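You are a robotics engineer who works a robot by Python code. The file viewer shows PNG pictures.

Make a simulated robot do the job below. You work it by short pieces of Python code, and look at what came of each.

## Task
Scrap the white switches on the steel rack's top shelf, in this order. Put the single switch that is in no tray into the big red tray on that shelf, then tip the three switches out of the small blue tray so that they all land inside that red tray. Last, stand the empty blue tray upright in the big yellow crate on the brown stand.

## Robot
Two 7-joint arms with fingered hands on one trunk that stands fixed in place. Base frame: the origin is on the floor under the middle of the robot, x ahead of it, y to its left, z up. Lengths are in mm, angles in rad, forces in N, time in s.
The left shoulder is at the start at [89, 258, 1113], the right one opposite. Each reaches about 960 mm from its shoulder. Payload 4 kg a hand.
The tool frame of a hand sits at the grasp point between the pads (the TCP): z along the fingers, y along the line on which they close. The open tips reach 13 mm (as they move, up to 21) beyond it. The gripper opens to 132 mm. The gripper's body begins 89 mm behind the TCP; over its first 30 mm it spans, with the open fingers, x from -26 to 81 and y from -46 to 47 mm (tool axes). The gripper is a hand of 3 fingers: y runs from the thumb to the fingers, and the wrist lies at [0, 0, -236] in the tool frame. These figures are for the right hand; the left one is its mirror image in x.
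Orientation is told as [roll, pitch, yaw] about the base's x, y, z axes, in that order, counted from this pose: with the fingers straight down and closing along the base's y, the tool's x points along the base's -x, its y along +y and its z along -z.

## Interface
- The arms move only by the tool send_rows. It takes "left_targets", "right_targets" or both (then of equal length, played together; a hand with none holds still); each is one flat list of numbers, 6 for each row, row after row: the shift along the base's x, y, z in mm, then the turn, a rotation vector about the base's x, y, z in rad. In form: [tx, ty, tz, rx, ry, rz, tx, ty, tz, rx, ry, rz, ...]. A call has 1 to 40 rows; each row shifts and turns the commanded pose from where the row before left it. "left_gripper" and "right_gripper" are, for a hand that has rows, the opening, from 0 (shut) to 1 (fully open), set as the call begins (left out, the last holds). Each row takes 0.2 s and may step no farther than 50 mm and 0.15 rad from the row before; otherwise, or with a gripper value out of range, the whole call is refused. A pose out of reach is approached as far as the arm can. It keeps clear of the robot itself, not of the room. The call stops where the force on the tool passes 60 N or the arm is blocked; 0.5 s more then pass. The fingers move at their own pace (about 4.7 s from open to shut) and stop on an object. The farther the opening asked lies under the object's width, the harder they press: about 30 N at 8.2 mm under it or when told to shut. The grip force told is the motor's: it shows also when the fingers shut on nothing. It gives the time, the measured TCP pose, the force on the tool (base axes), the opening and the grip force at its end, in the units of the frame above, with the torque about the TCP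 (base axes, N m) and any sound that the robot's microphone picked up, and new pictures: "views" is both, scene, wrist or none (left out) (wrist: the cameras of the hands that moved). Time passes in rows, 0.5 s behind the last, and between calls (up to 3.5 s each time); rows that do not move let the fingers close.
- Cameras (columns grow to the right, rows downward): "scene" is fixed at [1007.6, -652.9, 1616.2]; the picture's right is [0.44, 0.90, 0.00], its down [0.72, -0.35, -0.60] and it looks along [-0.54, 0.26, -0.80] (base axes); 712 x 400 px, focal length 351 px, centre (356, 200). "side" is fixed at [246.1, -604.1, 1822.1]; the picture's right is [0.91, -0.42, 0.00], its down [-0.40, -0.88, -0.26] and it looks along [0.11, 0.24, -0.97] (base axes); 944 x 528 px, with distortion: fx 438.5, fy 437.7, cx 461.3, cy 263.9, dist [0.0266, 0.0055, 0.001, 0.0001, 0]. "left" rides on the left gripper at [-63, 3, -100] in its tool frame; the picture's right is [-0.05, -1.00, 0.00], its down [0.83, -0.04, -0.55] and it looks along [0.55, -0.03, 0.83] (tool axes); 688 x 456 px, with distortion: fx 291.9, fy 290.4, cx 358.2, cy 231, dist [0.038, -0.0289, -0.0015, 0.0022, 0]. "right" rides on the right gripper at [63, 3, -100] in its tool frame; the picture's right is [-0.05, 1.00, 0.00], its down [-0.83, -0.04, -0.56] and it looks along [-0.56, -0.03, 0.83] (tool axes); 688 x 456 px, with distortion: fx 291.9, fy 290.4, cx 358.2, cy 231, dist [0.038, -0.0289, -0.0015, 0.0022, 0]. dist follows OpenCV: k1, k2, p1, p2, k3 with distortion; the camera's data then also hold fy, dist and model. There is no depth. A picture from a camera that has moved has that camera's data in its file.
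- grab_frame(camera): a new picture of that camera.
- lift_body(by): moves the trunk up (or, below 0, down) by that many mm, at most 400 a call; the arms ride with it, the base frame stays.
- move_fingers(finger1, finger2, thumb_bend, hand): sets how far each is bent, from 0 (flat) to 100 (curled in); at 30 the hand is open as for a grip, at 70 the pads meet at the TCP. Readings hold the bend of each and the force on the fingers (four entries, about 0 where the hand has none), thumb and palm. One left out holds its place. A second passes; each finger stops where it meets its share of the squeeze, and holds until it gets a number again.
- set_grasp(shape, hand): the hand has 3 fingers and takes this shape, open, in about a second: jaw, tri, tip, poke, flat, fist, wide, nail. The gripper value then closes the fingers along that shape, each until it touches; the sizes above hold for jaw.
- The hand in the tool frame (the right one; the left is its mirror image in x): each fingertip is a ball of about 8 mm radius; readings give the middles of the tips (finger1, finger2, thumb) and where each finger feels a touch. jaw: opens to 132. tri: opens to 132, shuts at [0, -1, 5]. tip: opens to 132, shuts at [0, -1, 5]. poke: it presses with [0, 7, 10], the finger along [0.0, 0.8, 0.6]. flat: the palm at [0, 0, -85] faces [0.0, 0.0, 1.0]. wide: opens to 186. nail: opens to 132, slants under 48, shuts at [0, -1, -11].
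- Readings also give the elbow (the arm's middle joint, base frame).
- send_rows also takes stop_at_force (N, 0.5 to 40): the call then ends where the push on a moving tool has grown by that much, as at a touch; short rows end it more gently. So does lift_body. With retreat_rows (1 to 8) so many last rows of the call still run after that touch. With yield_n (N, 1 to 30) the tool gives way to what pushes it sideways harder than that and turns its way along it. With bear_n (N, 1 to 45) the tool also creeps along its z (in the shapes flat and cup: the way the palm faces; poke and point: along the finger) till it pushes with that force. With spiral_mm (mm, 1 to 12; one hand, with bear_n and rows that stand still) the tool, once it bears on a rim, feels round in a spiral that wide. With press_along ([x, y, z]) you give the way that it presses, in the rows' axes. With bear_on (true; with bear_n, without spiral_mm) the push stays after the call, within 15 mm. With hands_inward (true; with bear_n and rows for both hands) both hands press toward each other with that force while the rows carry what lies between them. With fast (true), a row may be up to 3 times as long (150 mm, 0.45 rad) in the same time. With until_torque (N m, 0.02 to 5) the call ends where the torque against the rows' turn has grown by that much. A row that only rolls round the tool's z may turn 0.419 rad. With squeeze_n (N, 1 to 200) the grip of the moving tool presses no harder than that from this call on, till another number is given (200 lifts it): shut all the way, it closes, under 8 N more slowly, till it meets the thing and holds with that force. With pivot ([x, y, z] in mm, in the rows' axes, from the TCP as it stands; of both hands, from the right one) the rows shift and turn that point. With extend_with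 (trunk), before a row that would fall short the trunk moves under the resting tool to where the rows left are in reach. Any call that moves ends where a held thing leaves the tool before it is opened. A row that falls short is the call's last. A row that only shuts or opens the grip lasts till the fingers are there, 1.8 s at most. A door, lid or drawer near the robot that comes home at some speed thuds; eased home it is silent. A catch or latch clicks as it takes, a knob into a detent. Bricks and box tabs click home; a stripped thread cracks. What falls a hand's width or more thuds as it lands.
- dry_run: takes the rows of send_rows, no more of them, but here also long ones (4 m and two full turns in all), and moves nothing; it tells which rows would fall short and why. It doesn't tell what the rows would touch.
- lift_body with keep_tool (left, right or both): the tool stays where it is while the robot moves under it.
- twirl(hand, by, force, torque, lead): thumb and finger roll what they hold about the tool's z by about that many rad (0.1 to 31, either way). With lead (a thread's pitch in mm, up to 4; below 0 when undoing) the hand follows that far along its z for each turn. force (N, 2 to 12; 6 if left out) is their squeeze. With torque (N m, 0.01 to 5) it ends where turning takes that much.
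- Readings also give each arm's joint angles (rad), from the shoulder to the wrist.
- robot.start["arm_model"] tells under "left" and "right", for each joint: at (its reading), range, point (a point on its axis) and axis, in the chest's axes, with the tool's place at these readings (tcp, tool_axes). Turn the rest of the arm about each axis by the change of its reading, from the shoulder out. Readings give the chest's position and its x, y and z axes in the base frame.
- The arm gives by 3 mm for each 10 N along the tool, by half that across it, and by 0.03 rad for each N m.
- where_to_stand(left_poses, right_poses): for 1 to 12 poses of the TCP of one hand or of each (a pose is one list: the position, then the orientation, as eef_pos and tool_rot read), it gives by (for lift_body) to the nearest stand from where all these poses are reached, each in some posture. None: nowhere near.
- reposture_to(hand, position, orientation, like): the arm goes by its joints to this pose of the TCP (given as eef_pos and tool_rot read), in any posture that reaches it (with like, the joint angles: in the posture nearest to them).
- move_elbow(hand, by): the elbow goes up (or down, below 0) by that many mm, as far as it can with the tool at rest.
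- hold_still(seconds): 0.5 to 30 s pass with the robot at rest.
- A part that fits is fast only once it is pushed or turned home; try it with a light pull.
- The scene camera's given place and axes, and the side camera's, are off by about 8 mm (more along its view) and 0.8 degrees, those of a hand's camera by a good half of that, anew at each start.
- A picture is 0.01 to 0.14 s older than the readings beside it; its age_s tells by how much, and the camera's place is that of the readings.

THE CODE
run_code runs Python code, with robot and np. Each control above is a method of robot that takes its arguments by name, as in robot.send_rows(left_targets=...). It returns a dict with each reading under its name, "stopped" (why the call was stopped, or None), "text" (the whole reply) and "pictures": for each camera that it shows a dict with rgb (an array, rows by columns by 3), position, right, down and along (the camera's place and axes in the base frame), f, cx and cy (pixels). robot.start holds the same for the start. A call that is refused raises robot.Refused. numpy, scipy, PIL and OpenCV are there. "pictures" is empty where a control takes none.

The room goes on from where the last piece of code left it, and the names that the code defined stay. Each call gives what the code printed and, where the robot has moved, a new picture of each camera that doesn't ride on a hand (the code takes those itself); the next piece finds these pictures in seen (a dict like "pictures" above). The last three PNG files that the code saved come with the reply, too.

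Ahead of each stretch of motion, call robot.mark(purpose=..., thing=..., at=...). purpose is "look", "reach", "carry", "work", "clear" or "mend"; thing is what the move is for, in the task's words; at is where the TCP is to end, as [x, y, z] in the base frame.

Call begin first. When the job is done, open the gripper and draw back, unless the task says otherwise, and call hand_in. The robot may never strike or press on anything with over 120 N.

Request:
begin()

```text
The code runs in /workdir/runs/start0.
clock: 0.0
left_eef_pos: [557.1, -98.6, 1097.9]
left_tool_rot: [0.001, 0.002, 0.003]
left_ft_force: [-0.1, 0.3, -0.4]
left_wrist_torque: [0.02, -0.02, 0.01]
left_opening: 131.9
left_grasp_force: 0.0
left_shape: jaw
left_bend: [30.0, 30.0, 30.0]
left_finger forces: [0.0, 0.0, 0.1, 0.0, 0.0, 0.0]
left_fingertips: [[-12.2, 74.2, 4.8], [12.5, 74.5, 5.2], [-0.4, -75.1, 4.4]]
left_joint angles: [2.091, 0.038, -1.299, 1.41, 1.812, -1.885, 3.019]
left_elbow: [413.7, 242.7, 1213.4]
right_eef_pos: [373.1, -481.7, 1029.4]
right_tool_rot: [0.001, 0.001, 0.002]
right_ft_force: [1.0, 0.8, -0.7]
right_wrist_torque: [0.0, -0.01, -0.02]
right_opening: 131.9
right_grasp_force: 0.0
right_shape: jaw
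right_bend: [30.0, 30.0, 30.0]
right_finger forces: [0.1, 0.1, 0.0, 0.1, 0.0, 0.1]
right_fingertips: [[11.0, 75.0, 5.0], [-12.0, 73.4, 4.9], [0.3, -75.7, 4.8]]
right_joint angles: [-0.983, 1.372, 1.691, 2.002, -1.436, 2.014, 1.827]
right_elbow: [52.5, -598.2, 1103.8]
trunk travel left (down, up): [-156.0, 306.0]
chest position: [53.8, -2.3, 1121.1]
chest axes: [[0.9705, 0.001, -0.241], [-0.0004, 1.0, 0.0024], [0.241, -0.0022, 0.9705]]
at 0 s; pictures: scene, side
```

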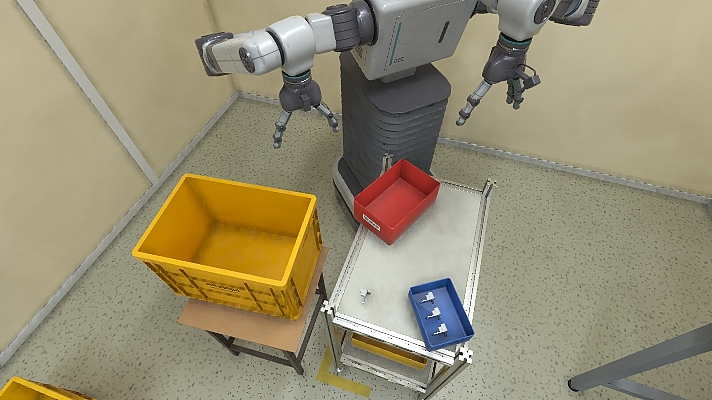

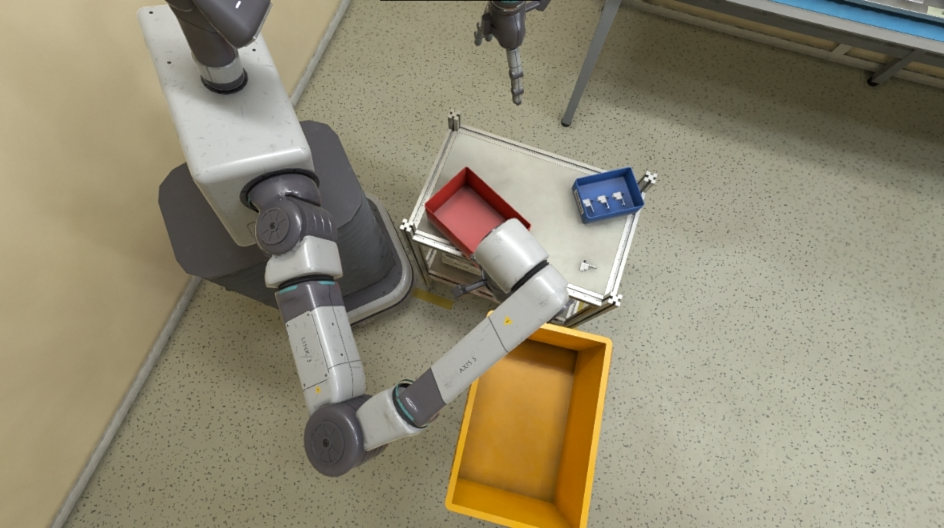

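```python
import cv2, json
from PIL import Image
print(robot.start.keys())
print(robot.start['arm_model'])
P={}
for c in ['scene','side','left','right']:
    r=robot.grab_frame(camera=c)
    print(r.keys())
    p=r['pictures'][c]; P[c]=p
    print(c,{k:v for k,v in p.items() if k!='rgb'})
def crop(p,box,s,name):
    im=Image.fromarray(p['rgb'].astype(np.uint8)).crop(box)
    im=im.resize((im.width*s,im.height*s),Image.BICUBIC); im.save(name)
crop(P['scene'],(300,140,520,380),5,'a.png')
Image.fromarray(P['left']['rgb']).save('l.png');Image.fromarray(P['right']['rgb']).save('r.png')
```

```text
dict_keys(['stopped', 'text', 'clock', 'left_eef_pos', 'left_tool_rot', 'left_ft_force', 'left_wrist_torque', 'left_opening', 'left_grasp_force', 'left_shape', 'left_bend', 'left_finger forces', 'left_fingertips', 'left_joint angles', 'left_elbow', 'right_eef_pos', 'right_tool_rot', 'right_ft_force', 'right_wrist_torque', 'right_opening', 'right_grasp_force', 'right_shape', 'right_bend', 'right_finger forces', 'right_fingertips', 'right_joint angles', 'right_elbow', 'trunk travel left (down, up)', 'chest position', 'chest axes', 'pictures', 'arm_model'])
{'left': {'at': [2.09021, 0.03892, -1.29835, 1.40953, 1.81183, -1.88443, 3.01872], 'range': [[-1.15192, 2.96706], [-0.40143, 2.56563], [-2.56563, 2.56563], [0.03491, 2.51327], [-2.86234, 2.86234], [-2.00713, 2.00713], [-3.00197, 3.00197]], 'point': [[35.4, 187.3, -0.3], [35.4, 260.9, -0.5], [123.6, 264.9, 50.4], [326.1, 244.0, 177.1], [358.0, 137.7, 230.8], [430.3, -93.0, 330.3], [443.7, -93.2, 277.0]], 'axis': [[-0.0006, -1.0, 0.0023], [-0.4999, 0.0023, 0.8661], [-0.8654, -0.0396, -0.4995], [0.4904, -0.2711, -0.8283], [-0.0376, 0.9429, -0.3309], [-0.9626, -0.1232, -0.2414], [-0.2437, 0.0035, 0.9698]], 'slides': [False, False, False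, False, False, False, False], 'tcp': [487.9, -93.8, 101.1], 'tool_axes': [[-0.9699, -0.0007, -0.2437], [0.0002, 1.0, -0.0036], [0.2437, -0.0035, -0.9698]]}, 'right': {'at': [-0.98332, 1.37113, 1.69053, 2.00189, -1.43571, 2.01481, 1.82719], 'range': [[-1.15192, 2.96706], [-0.40143, 2.56563], [-2.56563, 2.56563], [0.03491, 2.51327], [-2.86234, 2.86234], [-2.00713, 2.00713], [-3.00197, 3.00197]], 'point': [[35.2, -181.9, 0.5], [35.1, -255.5, 0.7], [18.3, -355.4, -10.3], [2.4, -594.6, -15.8], [95.9, -597.6, 64.4], [267.8, -475.9, 219.3], [281.2, -476.2, 166.0]], 'axis': [[-0.0006, -1.0, 0.0023], [-0.5576, 0.0023, 0.8301], [-0.1652, -0.9803, -0.1083], [-0.6508, 0.0258, 0.7588], [0.7423, 0.2318, 0.6287], [-0.2458, 0.967, -0.0663], [0.2441, -0.0044, -0.9697]], 'slides': [False, False, False, False, False, False, False], 'tcp': [325.5, -477.0, -9.9], 'tool_axes': [[-0.9698, -0.0009, -0.2441], [0.0002, 1.0, -0.0045], [0.2441, -0.0044, -0.9697]]}}
dict_keys(['stopped', 'text', 'taken', 'pictures'])
scene {'position': array([1007.6, -652.9, 1616.2]), 'right': array([0.4419, 0.897 , 0.    ]), 'down': array([ 0.7193, -0.3544, -0.5975]), 'along': array([-0.536 ,  0.2641, -0.8019]), 'f': 350.9, 'cx': 356.0, 'cy': 200.0, 'age_s': 0.041}
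dict_keys(['stopped', 'text', 'taken', 'pictures'])
side {'position': array([ 246.1, -604.1, 1822.1]), 'right': array([ 0.9093, -0.4162,  0.    ]), 'down': array([-0.4018, -0.8777, -0.2611]), 'along': array([ 0.1087,  0.2374, -0.9653]), 'f': 438.5, 'cx': 461.3, 'cy': 263.9, 'fy': 437.7, 'dist': array([0.0266, 0.0055, 0.001 , 0.0001, 0.    ]), 'model': 'radial', 'age_s': 0.038}
dict_keys(['stopped', 'text', 'taken', 'pictures'])
left {'position': array([ 619.9,  -96.2, 1198.6]), 'right': array([ 5.300e-02, -9.986e-01, -4.000e-04]), 'down': array([-0.8298, -0.0442,  0.5563]), 'along': array([-0.5556, -0.0292, -0.8309]), 'f': 291.9, 'cx': 358.2, 'cy': 231.0, 'fy': 290.4, 'dist': array([ 0.038 , -0.0289, -0.0015,  0.0022,  0.    ]), 'model': 'radial', 'age_s': 0.023}
dict_keys(['stopped', 'text', 'taken', 'pictures'])
right {'position': array([ 309.9, -478.6, 1128. ]), 'right': array([ 4.930e-02,  9.988e-01, -1.000e-04]), 'down': array([ 0.8314, -0.041 ,  0.5541]), 'along': array([ 0.5534, -0.0274, -0.8325]), 'f': 291.9, 'cx': 358.2, 'cy': 231.0, 'fy': 290.4, 'dist': array([ 0.038 , -0.0289, -0.0015,  0.0022,  0.    ]), 'model': 'radial', 'age_s': 0.027}
at 0 s; pictures: a.png, l.png, r.png
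```

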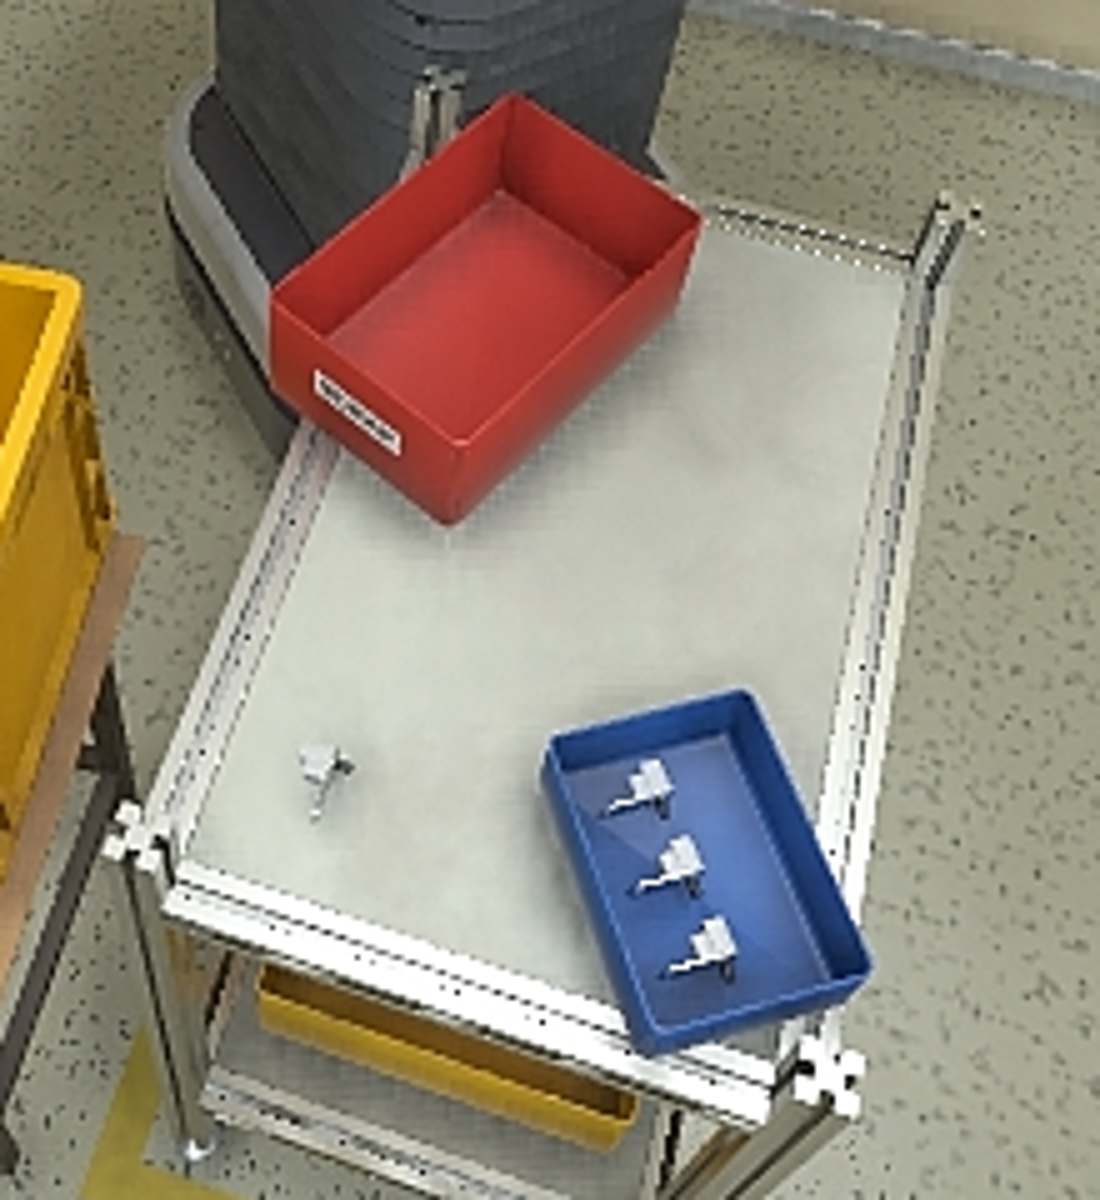

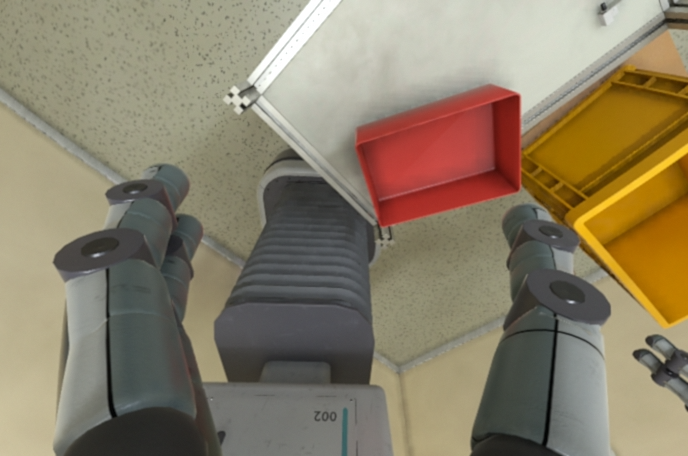

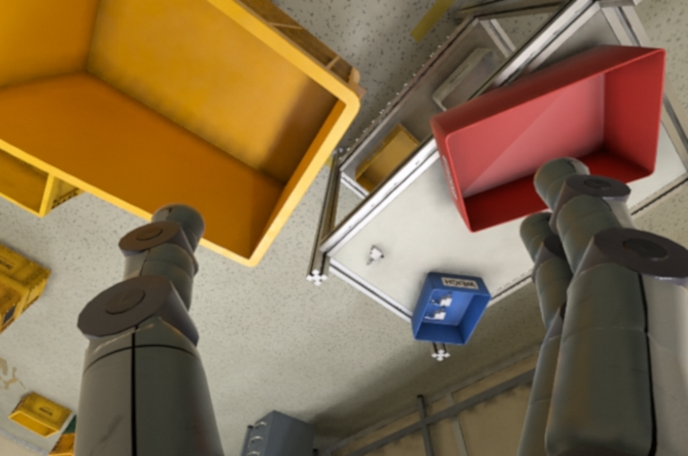

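```python
crop(P['side'],(390,100,670,340),4,'a.png')
crop(P['right'],(290,10,688,380),3,'r.png')
crop(P['left'],(210,0,688,340),3,'l.png')
```

```text
at 0 s; pictures: a.png, r.png, l.png
```

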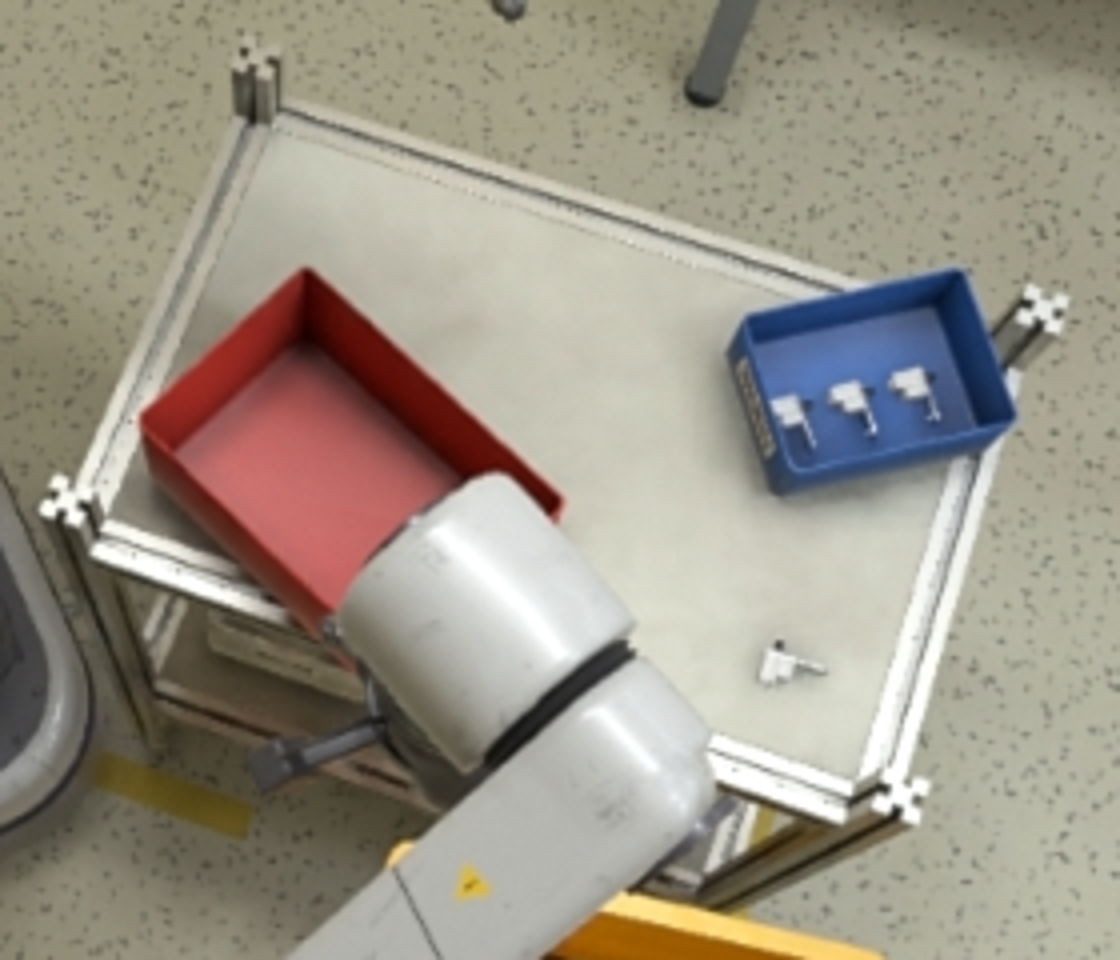

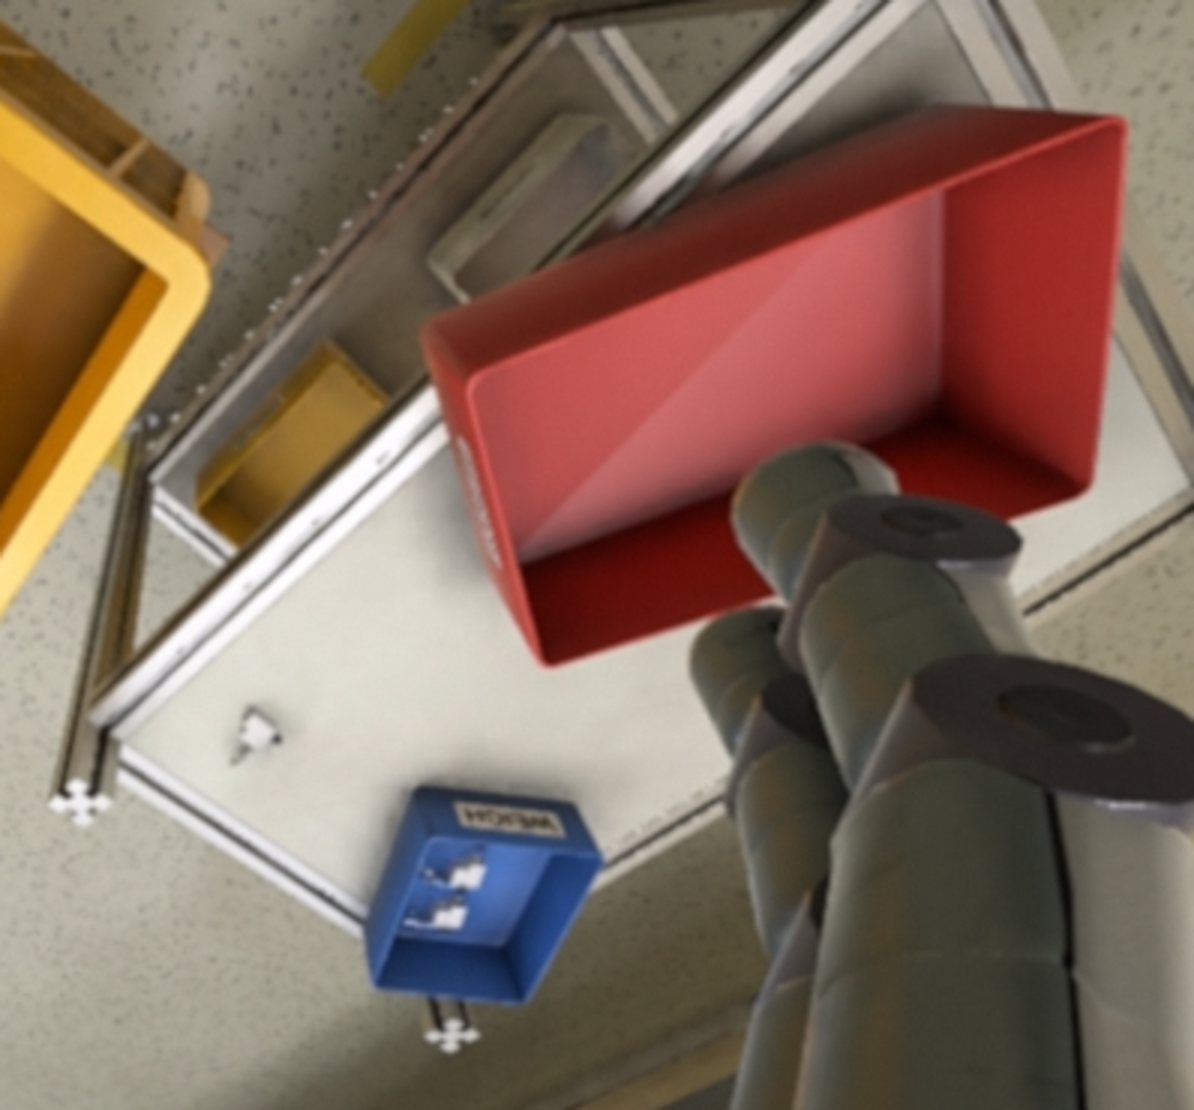

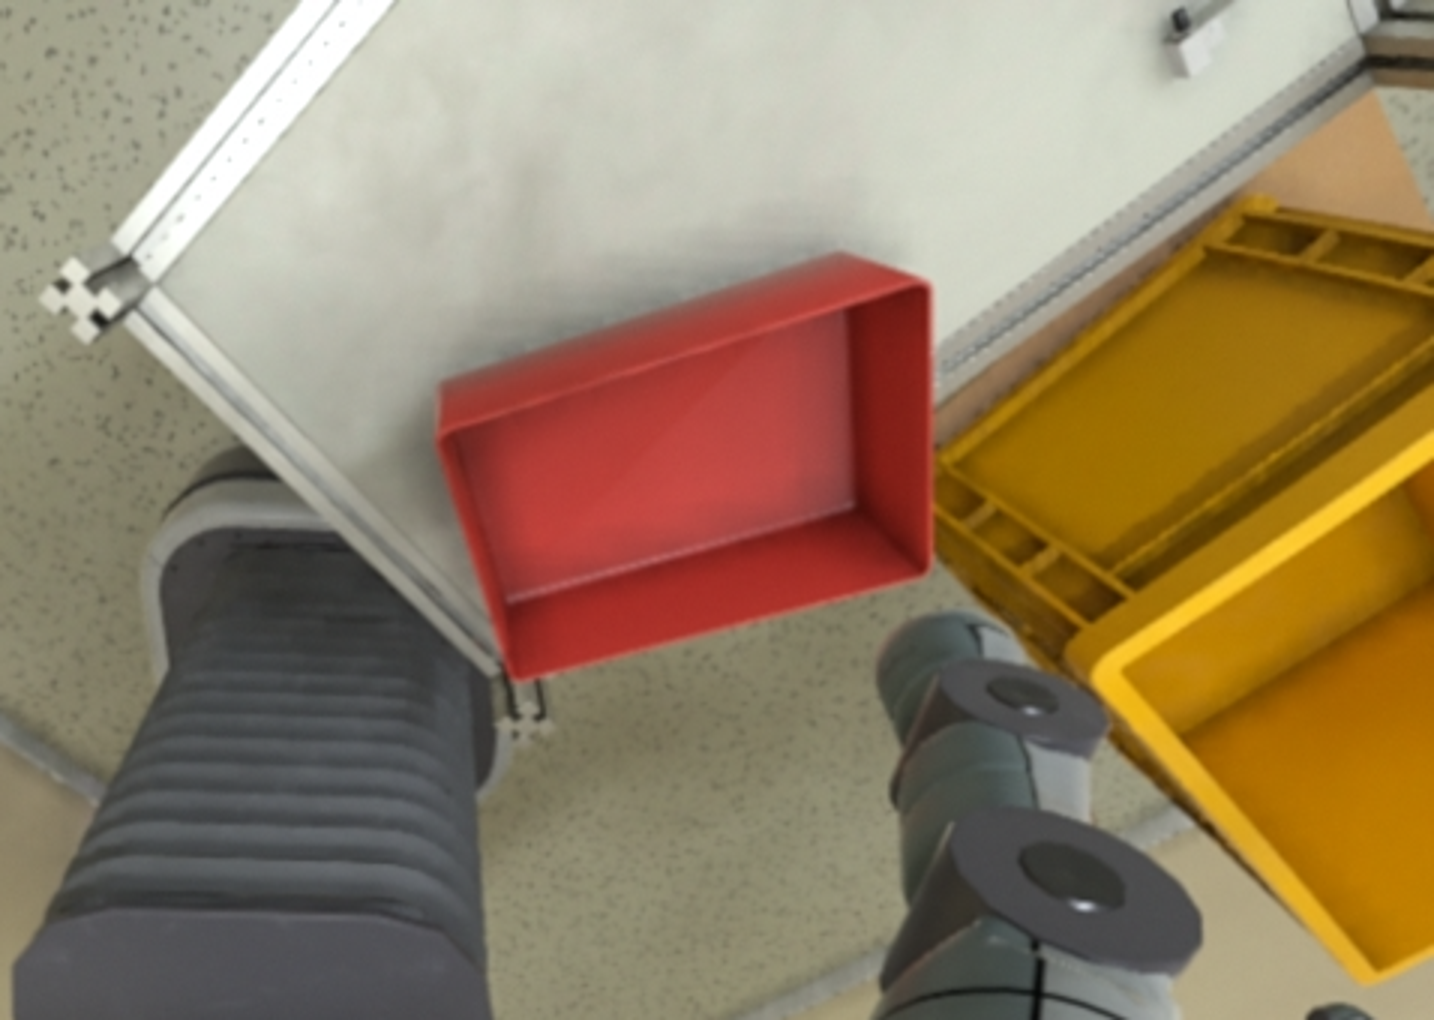

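```python
from scipy.spatial.transform import Rotation as Rot
from scipy.optimize import least_squares
np.set_printoptions(precision=3,suppress=True,linewidth=160)
def K(p): return np.array([[p['f'],0,p['cx']],[0,p.get('fy',p['f']),p['cy']],[0,0,1.]])
def D(p): return np.array(p.get('dist',np.zeros(5)),float)
def RC(p):
    M=np.array([p['right'],p['down'],p['along']],float).T
    u,s,v=np.linalg.svd(M); return u@v
def ray(p,uv):
    n=cv2.undistortPoints(np.array([[uv]],float),K(p),D(p))[0,0]
    d=RC(p)@np.array([n[0],n[1],1]); return np.array(p['position'],float),d/np.linalg.norm(d)
def proj(p,X):
    X=np.atleast_2d(np.array(X,float)); c=(X-p['position'])@RC(p)
    return cv2.projectPoints(c,np.zeros(3),np.zeros(3),K(p),D(p))[0][:,0]
def tri(obs):
    A=np.zeros((3,3));b=np.zeros(3)
    for p,uv in obs:
        o,d=ray(p,uv);M=np.eye(3)-np.outer(d,d);A+=M;b+=M@o
    return np.linalg.solve(A,b)
def onz(p,uv,z):
    o,d=ray(p,uv); return o+d*(z-o[2])/d[2]
cr={'scene':(300,140,5),'side':(390,100,4),'right':(290,10,3),'left':(210,0,3)}
def un(c,xy):
    a,b,s=cr[c]; return np.array([a+xy[0]/s-.5,b+xy[1]/s-.5])
pts={'R1':dict(scene=(515,95),side=(143,415),right=(1122,120),left=(516,680)),
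'R2':dict(scene=(703,213),side=(306,268),right=(1088,490),left=(440,437)),
'R3':dict(scene=(460,443),side=(563,500),right=(546,664),left=(930,285)),
'R4':dict(scene=(272,292),right=(470,378),left=(932,570)),
'B1':dict(scene=(548,738),side=(790,478),right=(425,838)),
'B2':dict(scene=(748,690),side=(745,317),right=(602,858)),
'B3':dict(scene=(872,973),side=(962,268),right=(525,1002)),
'B4':dict(scene=(650,1038),side=(1017,420),right=(375,988)),
'PA':dict(scene=(440,78),side=(62,502),left=(525,722)),
'PB':dict(scene=(958,212),side=(256,58),left=(80,298)),
'PC':dict(scene=(830,1076),side=(1043,310),right=(452,1035)),
'PD':dict(scene=(135,838),side=(902,799),right=(80,803)),
'S':dict(scene=(320,760),side=(777,665),right=(257,728),left=(1195,48)),
'Sk':dict(scene=(345,767),side=(780,646),right=(277,739),left=(1180,18)),
'R3b':dict(scene=(450,527),left=(842,252)),
}
obs={k:{c:un(c,xy) for c,xy in v.items()} for k,v in pts.items()}
for k,v in obs.items():
    X=tri([(P[c],uv) for c,uv in v.items()])
    print(k,X,{c:np.round(proj(P[c],X)[0]-uv,1) for c,uv in v.items()})
cams=['scene','side','left','right']
def adj(p,e):
    q=dict(p); R=RC(p)@Rot.from_rotvec(e[3:]).as_matrix()
    q['position']=np.array(p['position'])+RC(p)@e[:3]; q['right'],q['down'],q['along']=R.T; return q
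names=list(obs)
def res(x):
    r=[]
    Q={c:adj(P[c],x[6*i:6*i+6]) for i,c in enumerate(cams)}
    for i,c in enumerate(cams):
        s=1 if i<2 else .55
        r+=list(x[6*i:6*i+3]/(np.array([5,5,8])*s))+list(x[6*i+3:6*i+6]/(0.009*s))
    for j,k in enumerate(names):
        X=x[24+3*j:27+3*j]
        for c,uv in obs[k].items(): r+=list((proj(Q[c],X)[0]-uv)/0.6)
    return np.array(r)
x0=np.concatenate([np.zeros(24)]+[tri([(P[c],uv) for c,uv in obs[k].items()]) for k in names])
sol=least_squares(res,x0,x_scale='jac');print(sol.cost)
E={c:sol.x[6*i:6*i+6] for i,c in enumerate(cams)};print(E)
W={k:sol.x[24+3*j:27+3*j] for j,k in enumerate(names)}
for k in W: print(k,W[k])
Q={c:adj(P[c],E[c]) for c in cams}
```

```text
R1 [ 342.79  -152.972  758.292] {'scene': array([-0.4, -1.1]), 'side': array([-2.2,  0.6]), 'right': array([-2.9,  5.8]), 'left': array([ 0.3, -2.1])}
R2 [ 485.524 -100.029  758.788] {'scene': array([-0.5, -0.7]), 'side': array([-1.7, -0.1]), 'right': array([-2.9,  2.4]), 'left': array([ 0. , -2.3])}
R3 [ 566.581 -320.362  756.542] {'scene': array([ 0.3, -0.9]), 'side': array([-1.7,  0.8]), 'right': array([-1. ,  0.8]), 'left': array([ 1.6, -3.9])}
R4 [ 420.43  -373.025  754.672] {'scene': array([-0.6, -0.1]), 'right': array([0.7, 0.7]), 'left': array([-0.7, -0.3])}
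B1 [ 731.016 -356.551  711.686] {'scene': array([-0.2,  0.1]), 'side': array([-0.2, -0.4]), 'right': array([-0.3,  0. ])}
B2 [ 756.757 -240.334  711.901] {'scene': array([ 0.8, -0.1]), 'side': array([-1.1,  0.4]), 'right': array([-1.4,  0.9])}
B3 [ 909.855 -270.567  711.96 ] {'scene': array([ 1.8, -0.5]), 'side': array([-1.2,  0.5]), 'right': array([-2.2,  0.5])}
B4 [ 886.891 -385.659  712.158] {'scene': array([ 2.5, -0.8]), 'side': array([-0.8,  0.7]), 'right': array([-2.5,  0.2])}
PA [ 277.752 -169.091  715.405] {'scene': array([0. , 0.2]), 'side': array([-0.6, -0.4]), 'left': array([ 0.7, -0.2])}
PB [533.652  83.371 715.337] {'scene': array([ 0.1, -1. ]), 'side': array([-0.8,  0.6]), 'left': array([ 0.4, -3.5])}
PC [ 940.56  -322.67   718.165] {'scene': array([ 1.4, -0.2]), 'side': array([-1.2,  0.3]), 'right': array([-1.7,  0.5])}
PD [ 685.711 -578.764  717.103] {'scene': array([0.4, 0.3]), 'side': array([-0.8, -0.1]), 'right': array([-1. ,  0.5])}
S [ 670.103 -462.212  664.786] {'scene': array([ 0.2, -0.4]), 'side': array([-2.6,  0.9]), 'right': array([ 0.1, -0.2]), 'left': array([ 4.9, -6. ])}
Sk [ 680.273 -450.264  663.365] {'scene': array([ 0.6, -0.3]), 'side': array([-2.3,  0.4]), 'right': array([-0.6, -0.6]), 'left': array([ 4.7, -5.1])}
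R3b [ 563.568 -318.508  649.502] {'scene': array([-0.5, -0.4]), 'left': array([-0.3, -1.2])}
27.98032776183819
{'scene': array([-1.29 , -3.465,  1.583, -0.002, -0.002, -0.007]), 'side': array([ 0.289,  1.249,  0.545, -0.002, -0.006,  0.001]), 'left': array([-1.229,  0.776, -2.861,  0.003,  0.005,  0.001]), 'right': array([-0.884,  0.091,  5.311,  0.006, -0.001,  0.005])}
R1 [ 339.318 -154.593  756.737]
R2 [ 483.076 -101.516  756.542]
R3 [ 563.681 -322.677  755.59 ]
R4 [ 419.826 -376.392  755.087]
B1 [ 725.964 -358.102  709.42 ]
B2 [ 751.578 -242.005  709.351]
B3 [ 904.743 -271.16   707.834]
B4 [ 882.144 -385.888  707.421]
PA [ 271.794 -170.026  708.957]
PB [529.115  86.437 709.   ]
PC [ 935.742 -323.002  713.165]
PD [ 681.417 -578.936  712.642]
S [ 666.646 -463.718  662.957]
Sk [ 677.517 -451.528  661.549]
R3b [ 564.8   -320.313  654.149]
at 0 s; pictures: none, as the robot has not moved
```

```python
def avg(c,n=8):
    ps=[robot.grab_frame(camera=c)['pictures'][c] for i in range(n)]
    p=dict(ps[-1]);p['rgb']=np.mean([q['rgb'] for q in ps],0).round().astype(np.uint8);return p
A={c:avg(c) for c in cams}
crop(A['scene'],(120,160,340,390),5,'a.png')
crop(A['side'],(430,300,630,528),5,'b.png')
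ims=[]
for c in cams:
    u=proj(Q[c],W['S'])[0].astype(int)
    ims.append(np.array(Image.fromarray(A[c]['rgb']).crop((u[0]-22,u[1]-22,u[0]+22,u[1]+22)).resize((528,528),Image.BICUBIC)));print(c,u-22)
Image.fromarray(np.vstack([np.hstack(ims[:2]),np.hstack(ims[2:])])).save('c.png')
```

```text
scene [341 269]
side [560 244]
left [586  -8]
right [353 229]
at 0 s; pictures: a.png, b.png, c.png
```

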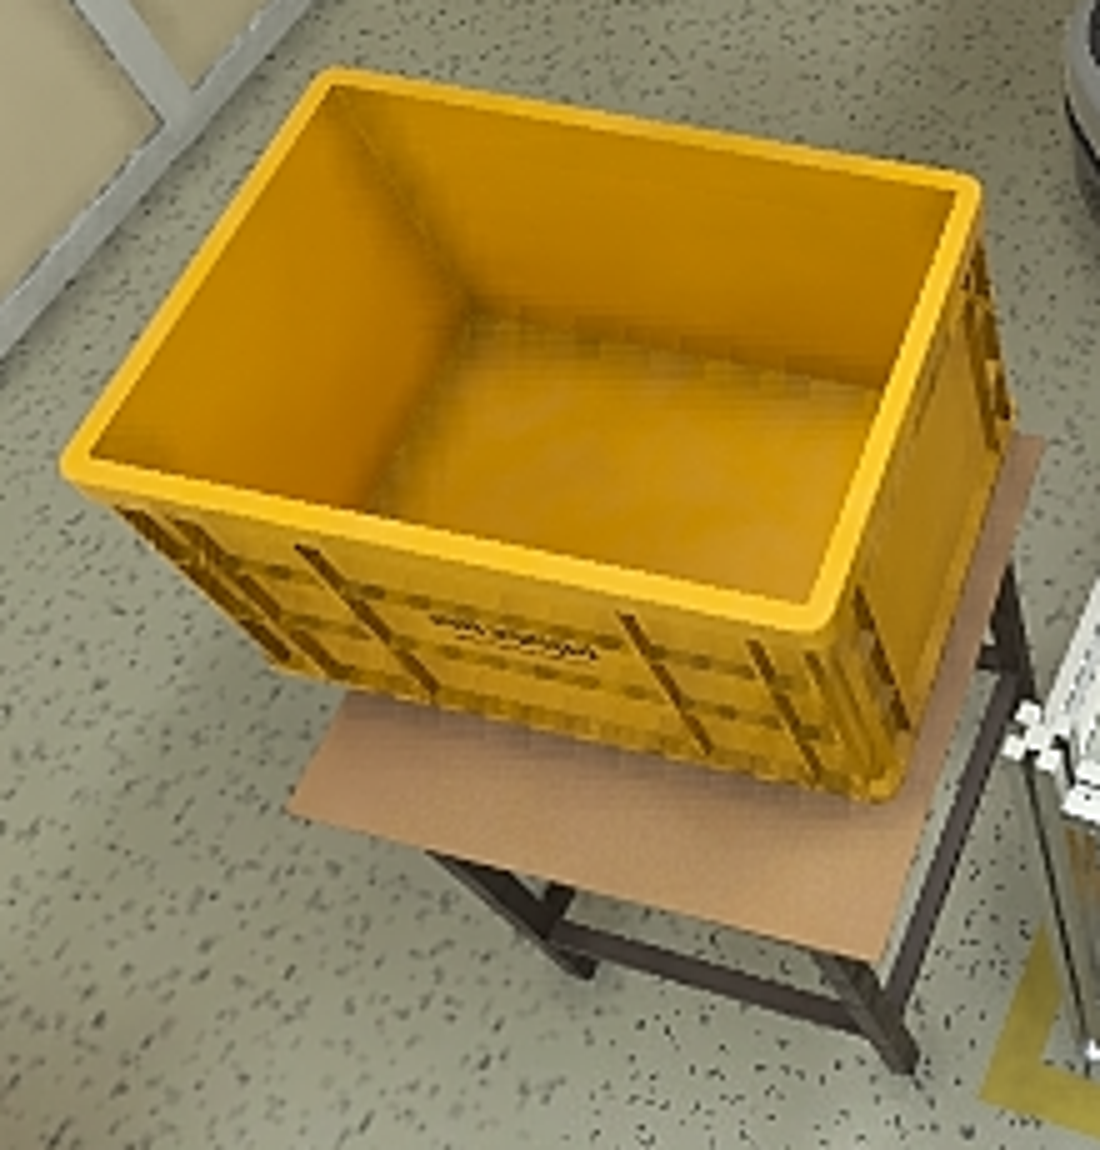

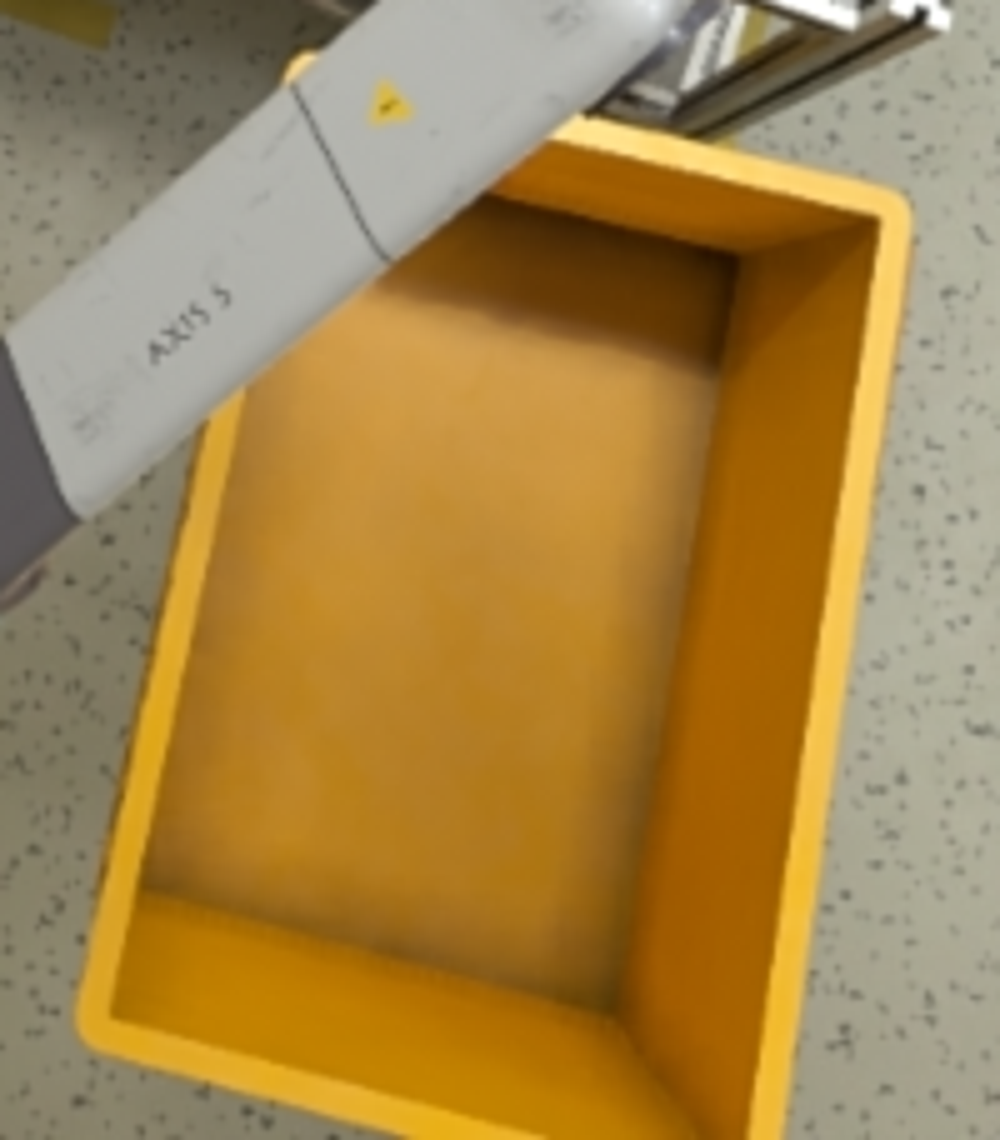

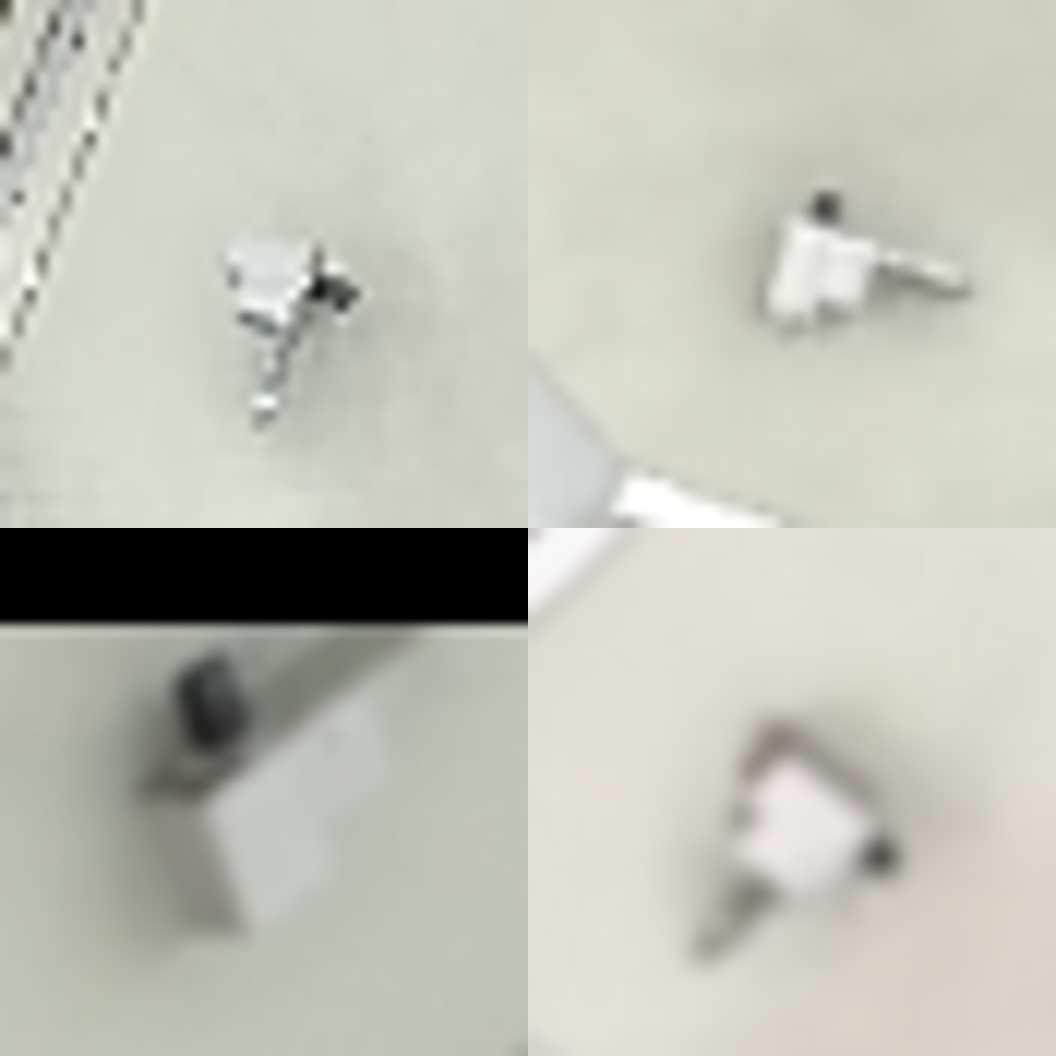

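```python
sc=lambda x,y:(120+x/5-.5,160+y/5-.5); sd=lambda x,y:(430+x/5-.5,300+y/5-.5)
C2=tri([(Q['scene'],sc(810,607)),(Q['side'],sd(880,218))]);C4=tri([(Q['scene'],sc(330,85)),(Q['side'],sd(110,1018))])
C1=tri([(Q['scene'],sc(955,193)),(Q['right'],un('right',(168,283))),(Q['left'],un('left',(1115,670)))])
C3=onz(Q['scene'],sc(90,458),C2[2])
print(C1,C2,C3,C4)
F2=tri([(Q['side'],sd(737,258)),(Q['right'],(285,187))]);F3=tri([(Q['side'],sd(618,1020)),(Q['right'],(85,72))])
print(F2,F3,onz(Q['scene'],sc(470,305),F2[2]))
def ortho(p,c,z,half=50,s=5):
    n=int(2*half*s);g=(np.arange(n)+.5)/s-half
    X,Y=np.meshgrid(c[0]+g,c[1]-g)
    uv=proj(p,np.c_[X.ravel(),Y.ravel(),np.full(n*n,z)]).reshape(n,n,2).astype(np.float32)
    im=cv2.remap(p['rgb'],uv[...,0],uv[...,1],cv2.INTER_CUBIC)
    st=10 if half<=60 else 50
    for x in range(int(np.ceil((c[0]-half)/st))*st,int(c[0]+half),st):
        for y in range(int(np.ceil((c[1]-half)/st))*st,int(c[1]+half),st):
            cv2.circle(im,(int((x-c[0]+half)*s),int((c[1]+half-y)*s)),1 if (x%50 or y%50) else 3,(255,0,0),-1)
    return im
QA={c:adj(A[c],E[c]) for c in cams}
ims=[ortho(QA[c],(670,-470),667) for c in cams]
Image.fromarray(np.vstack([np.hstack(ims[:2]),np.hstack(ims[2:])])).save('c.png')
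ims=[ortho(QA[c],(810,-310),708,half=150,s=2) for c in ['scene','side']]
Image.fromarray(np.hstack(ims[:2])).save('b.png')
```

```text
[ 371.868 -496.212  769.175] [ 586.713 -662.424  766.012] [ 334.271 -985.86   766.012] [ 116.093 -822.701  764.09 ]
[ 584.542 -662.616  507.922] [ 334.233 -989.636  505.809] [ 118.021 -816.377  507.922]
at 0 s; pictures: c.png, b.png
```

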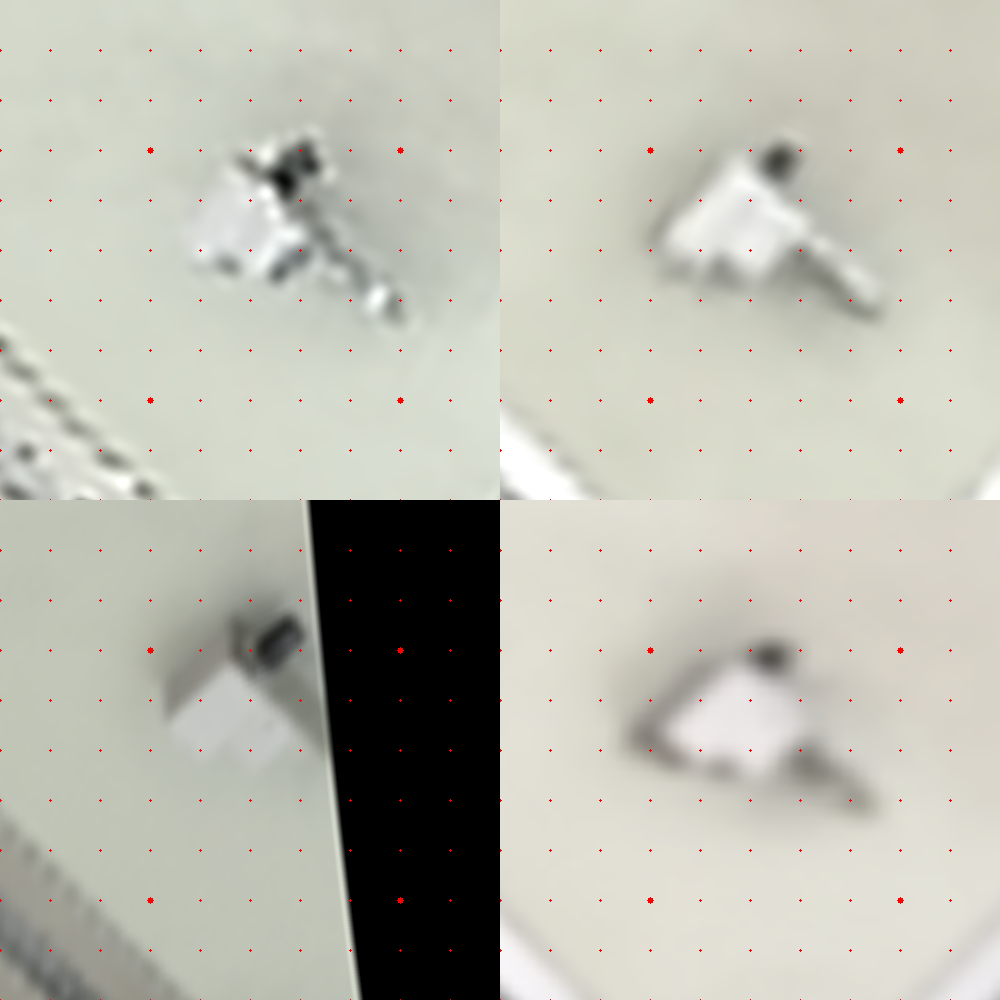

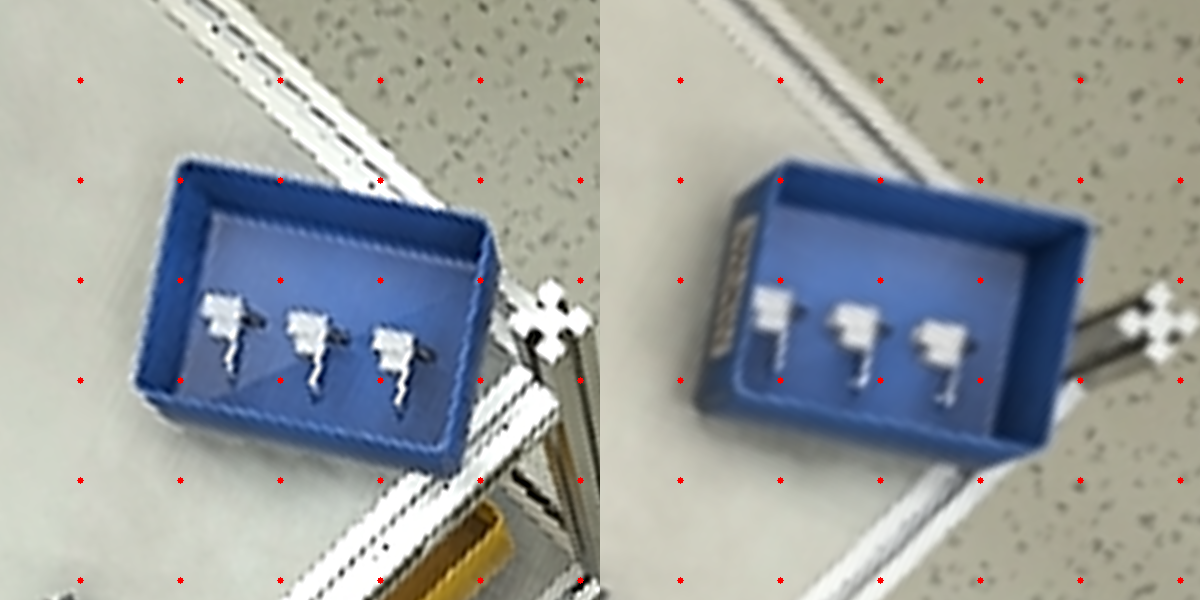

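```python
AM=robot.start['arm_model']['right']
R0=np.diag([-1.,1,-1])
def Rz(a): return Rot.from_euler('z',a,degrees=True).as_matrix()
def Ry(a): return Rot.from_euler('y',a,degrees=True).as_matrix()
def TR(yaw,pitch=0): return Rz(yaw)@Ry(pitch)@R0   # pitch<0: fingers lean forward
def rpy(R): return Rot.from_matrix(R@R0.T).as_euler('xyz')
def fromrpy(e): return Rot.from_euler('xyz',e).as_matrix()@R0
chest=(np.array(robot.start['chest position']),np.array(robot.start['chest axes']).T)
def fk(q,ch=None):
    cp,cR=ch or chest
    R=np.eye(3);t=np.zeros(3);ps=[]
    for i in range(7):
        p=np.array(AM['point'][i]);a=np.array(AM['axis'][i]);a=a/np.linalg.norm(a)
        ps.append(cp+cR@(R@p+t))
        Ri=Rot.from_rotvec(a*(q[i]-AM['at'][i])).as_matrix()
        t=t+R@(p-Ri@p);R=R@Ri
    return cp+cR@(R@np.array(AM['tcp'])+t),cR@R@np.array(AM['tool_axes']).T,np.array(ps)
q0=np.array(robot.start['right_joint angles']);print(fk(q0))
lo,hi=np.array(AM['range']).T
def ik(p,R,qs,w=3):
    def f(q):
        a,b,_=fk(q);return np.r_[a-p,300*Rot.from_matrix(b@R.T).as_rotvec(),w*(q-qs)]
    s=least_squares(f,np.clip(qs,lo+.03,hi-.03),bounds=(lo+.02,hi-.02));return s.x,np.linalg.norm(s.fun[:6])
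def sim(wps,q):
    p,R,_=fk(q)
    for n,p1,R1 in wps:
        p1=np.array(p1,float);rv=Rot.from_matrix(R1@R.T).as_rotvec()
        for t in np.linspace(0,1,7)[1:]:
            q,e=ik(p+(p1-p)*t,Rot.from_rotvec(rv*t).as_matrix()@R,q)
        ps=fk(q)[2];print(n,np.round(q,2),'err %.1f'%e,'elb',ps[3].round(),'wr',ps[5].round());p,R=p1,R1
    return q
ph=35
sim([('sw',(667,-464,672),TR(45)),('red',(460,-260,690),TR(20)),('up',(460,-260,820),TR(20)),('tray',(806,-312,695),TR(-10,-ph)),('over',(440,-200,830),TR(-70,-ph)),
('t60',(440,-200,830),TR(-70,60-ph)),('t125',(455,-245,812),TR(-70,125-ph)),('t140',(460,-260,812),TR(-70,140-ph)),('back',(480,-350,870),TR(-80,-ph)),('crate',(320,-780,870),TR(-115,-ph)),('down',(320,-780,550),TR(-115,-ph))],q0)
crop(A['scene'],(255,10,365,160),7,'a.png');crop(A['scene'],(445,0,565,135),7,'b.png')
```

```text
(array([ 367.936, -478.745, 1032.182]), array([[-1.   , -0.002,  0.005],
       [-0.002,  1.   , -0.002],
       [-0.005, -0.002, -1.   ]]), array([[  88.155, -184.166, 1112.665],
       [  88.135, -257.766, 1112.707],
       [  69.304, -357.677, 1105.864],
       [  52.833, -596.894, 1103.863],
       [ 162.863, -599.856, 1159.244],
       [ 366.79 , -478.095, 1268.527],
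       [ 367.039, -478.29 , 1213.57 ]]))
sw [-1.13  2.52  0.26  0.98 -0.51  0.83  0.57] err 0.4 elb [ 369. -450. 1138.] wr [ 667. -464.  909.]
red [-0.79  2.55  0.29  1.91 -1.28  0.57  2.08] err 0.1 elb [ 349. -441. 1234.] wr [ 460. -260.  926.]
up [-0.43  2.41  0.29  2.06 -1.15  0.84  1.96] err 0.0 elb [ 273. -478. 1296.] wr [ 460. -260. 1056.]
tray [-1.13  2.55  0.68  1.2  -1.68  0.45  2.59] err 39.5 elb [ 379. -432. 1147.] wr [ 642. -309.  910.]
over [-1.13  1.67  1.34  2.2  -1.81  1.44  2.98] err 254.3 elb [ 153. -593. 1118.] wr [ 408. -321. 1089.]
t60 [-0.41  2.42  0.09  2.09 -0.46  0.67  2.89] err 0.0 elb [ 268. -480. 1299.] wr [ 474. -294. 1044.]
t125 [-1.13  2.33  0.19  1.53  0.42  1.6   1.94] err 0.1 elb [ 327. -501. 1129.] wr [ 536. -467.  812.]
t140 [-1.13  2.55 -0.07  1.54  0.69  1.9   1.73] err 32.5 elb [ 369. -450. 1137.] wr [ 523. -477.  788.]
back [-0.07  2.55 -0.18  1.96 -0.93  0.82  2.98] err 167.2 elb [ 203. -453. 1368.] wr [ 481. -381. 1126.]
crate [-0.25  2.55 -0.97  1.6  -0.63  0.57  2.98] err 30.9 elb [ 229. -470. 1340.] wr [ 373. -690. 1070.]
down [-1.13  2.37 -0.57  1.38 -0.22  0.12  2.98] err 50.5 elb [ 321. -506. 1133.] wr [ 352. -669.  793.]
at 0 s; pictures: a.png, b.png
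```

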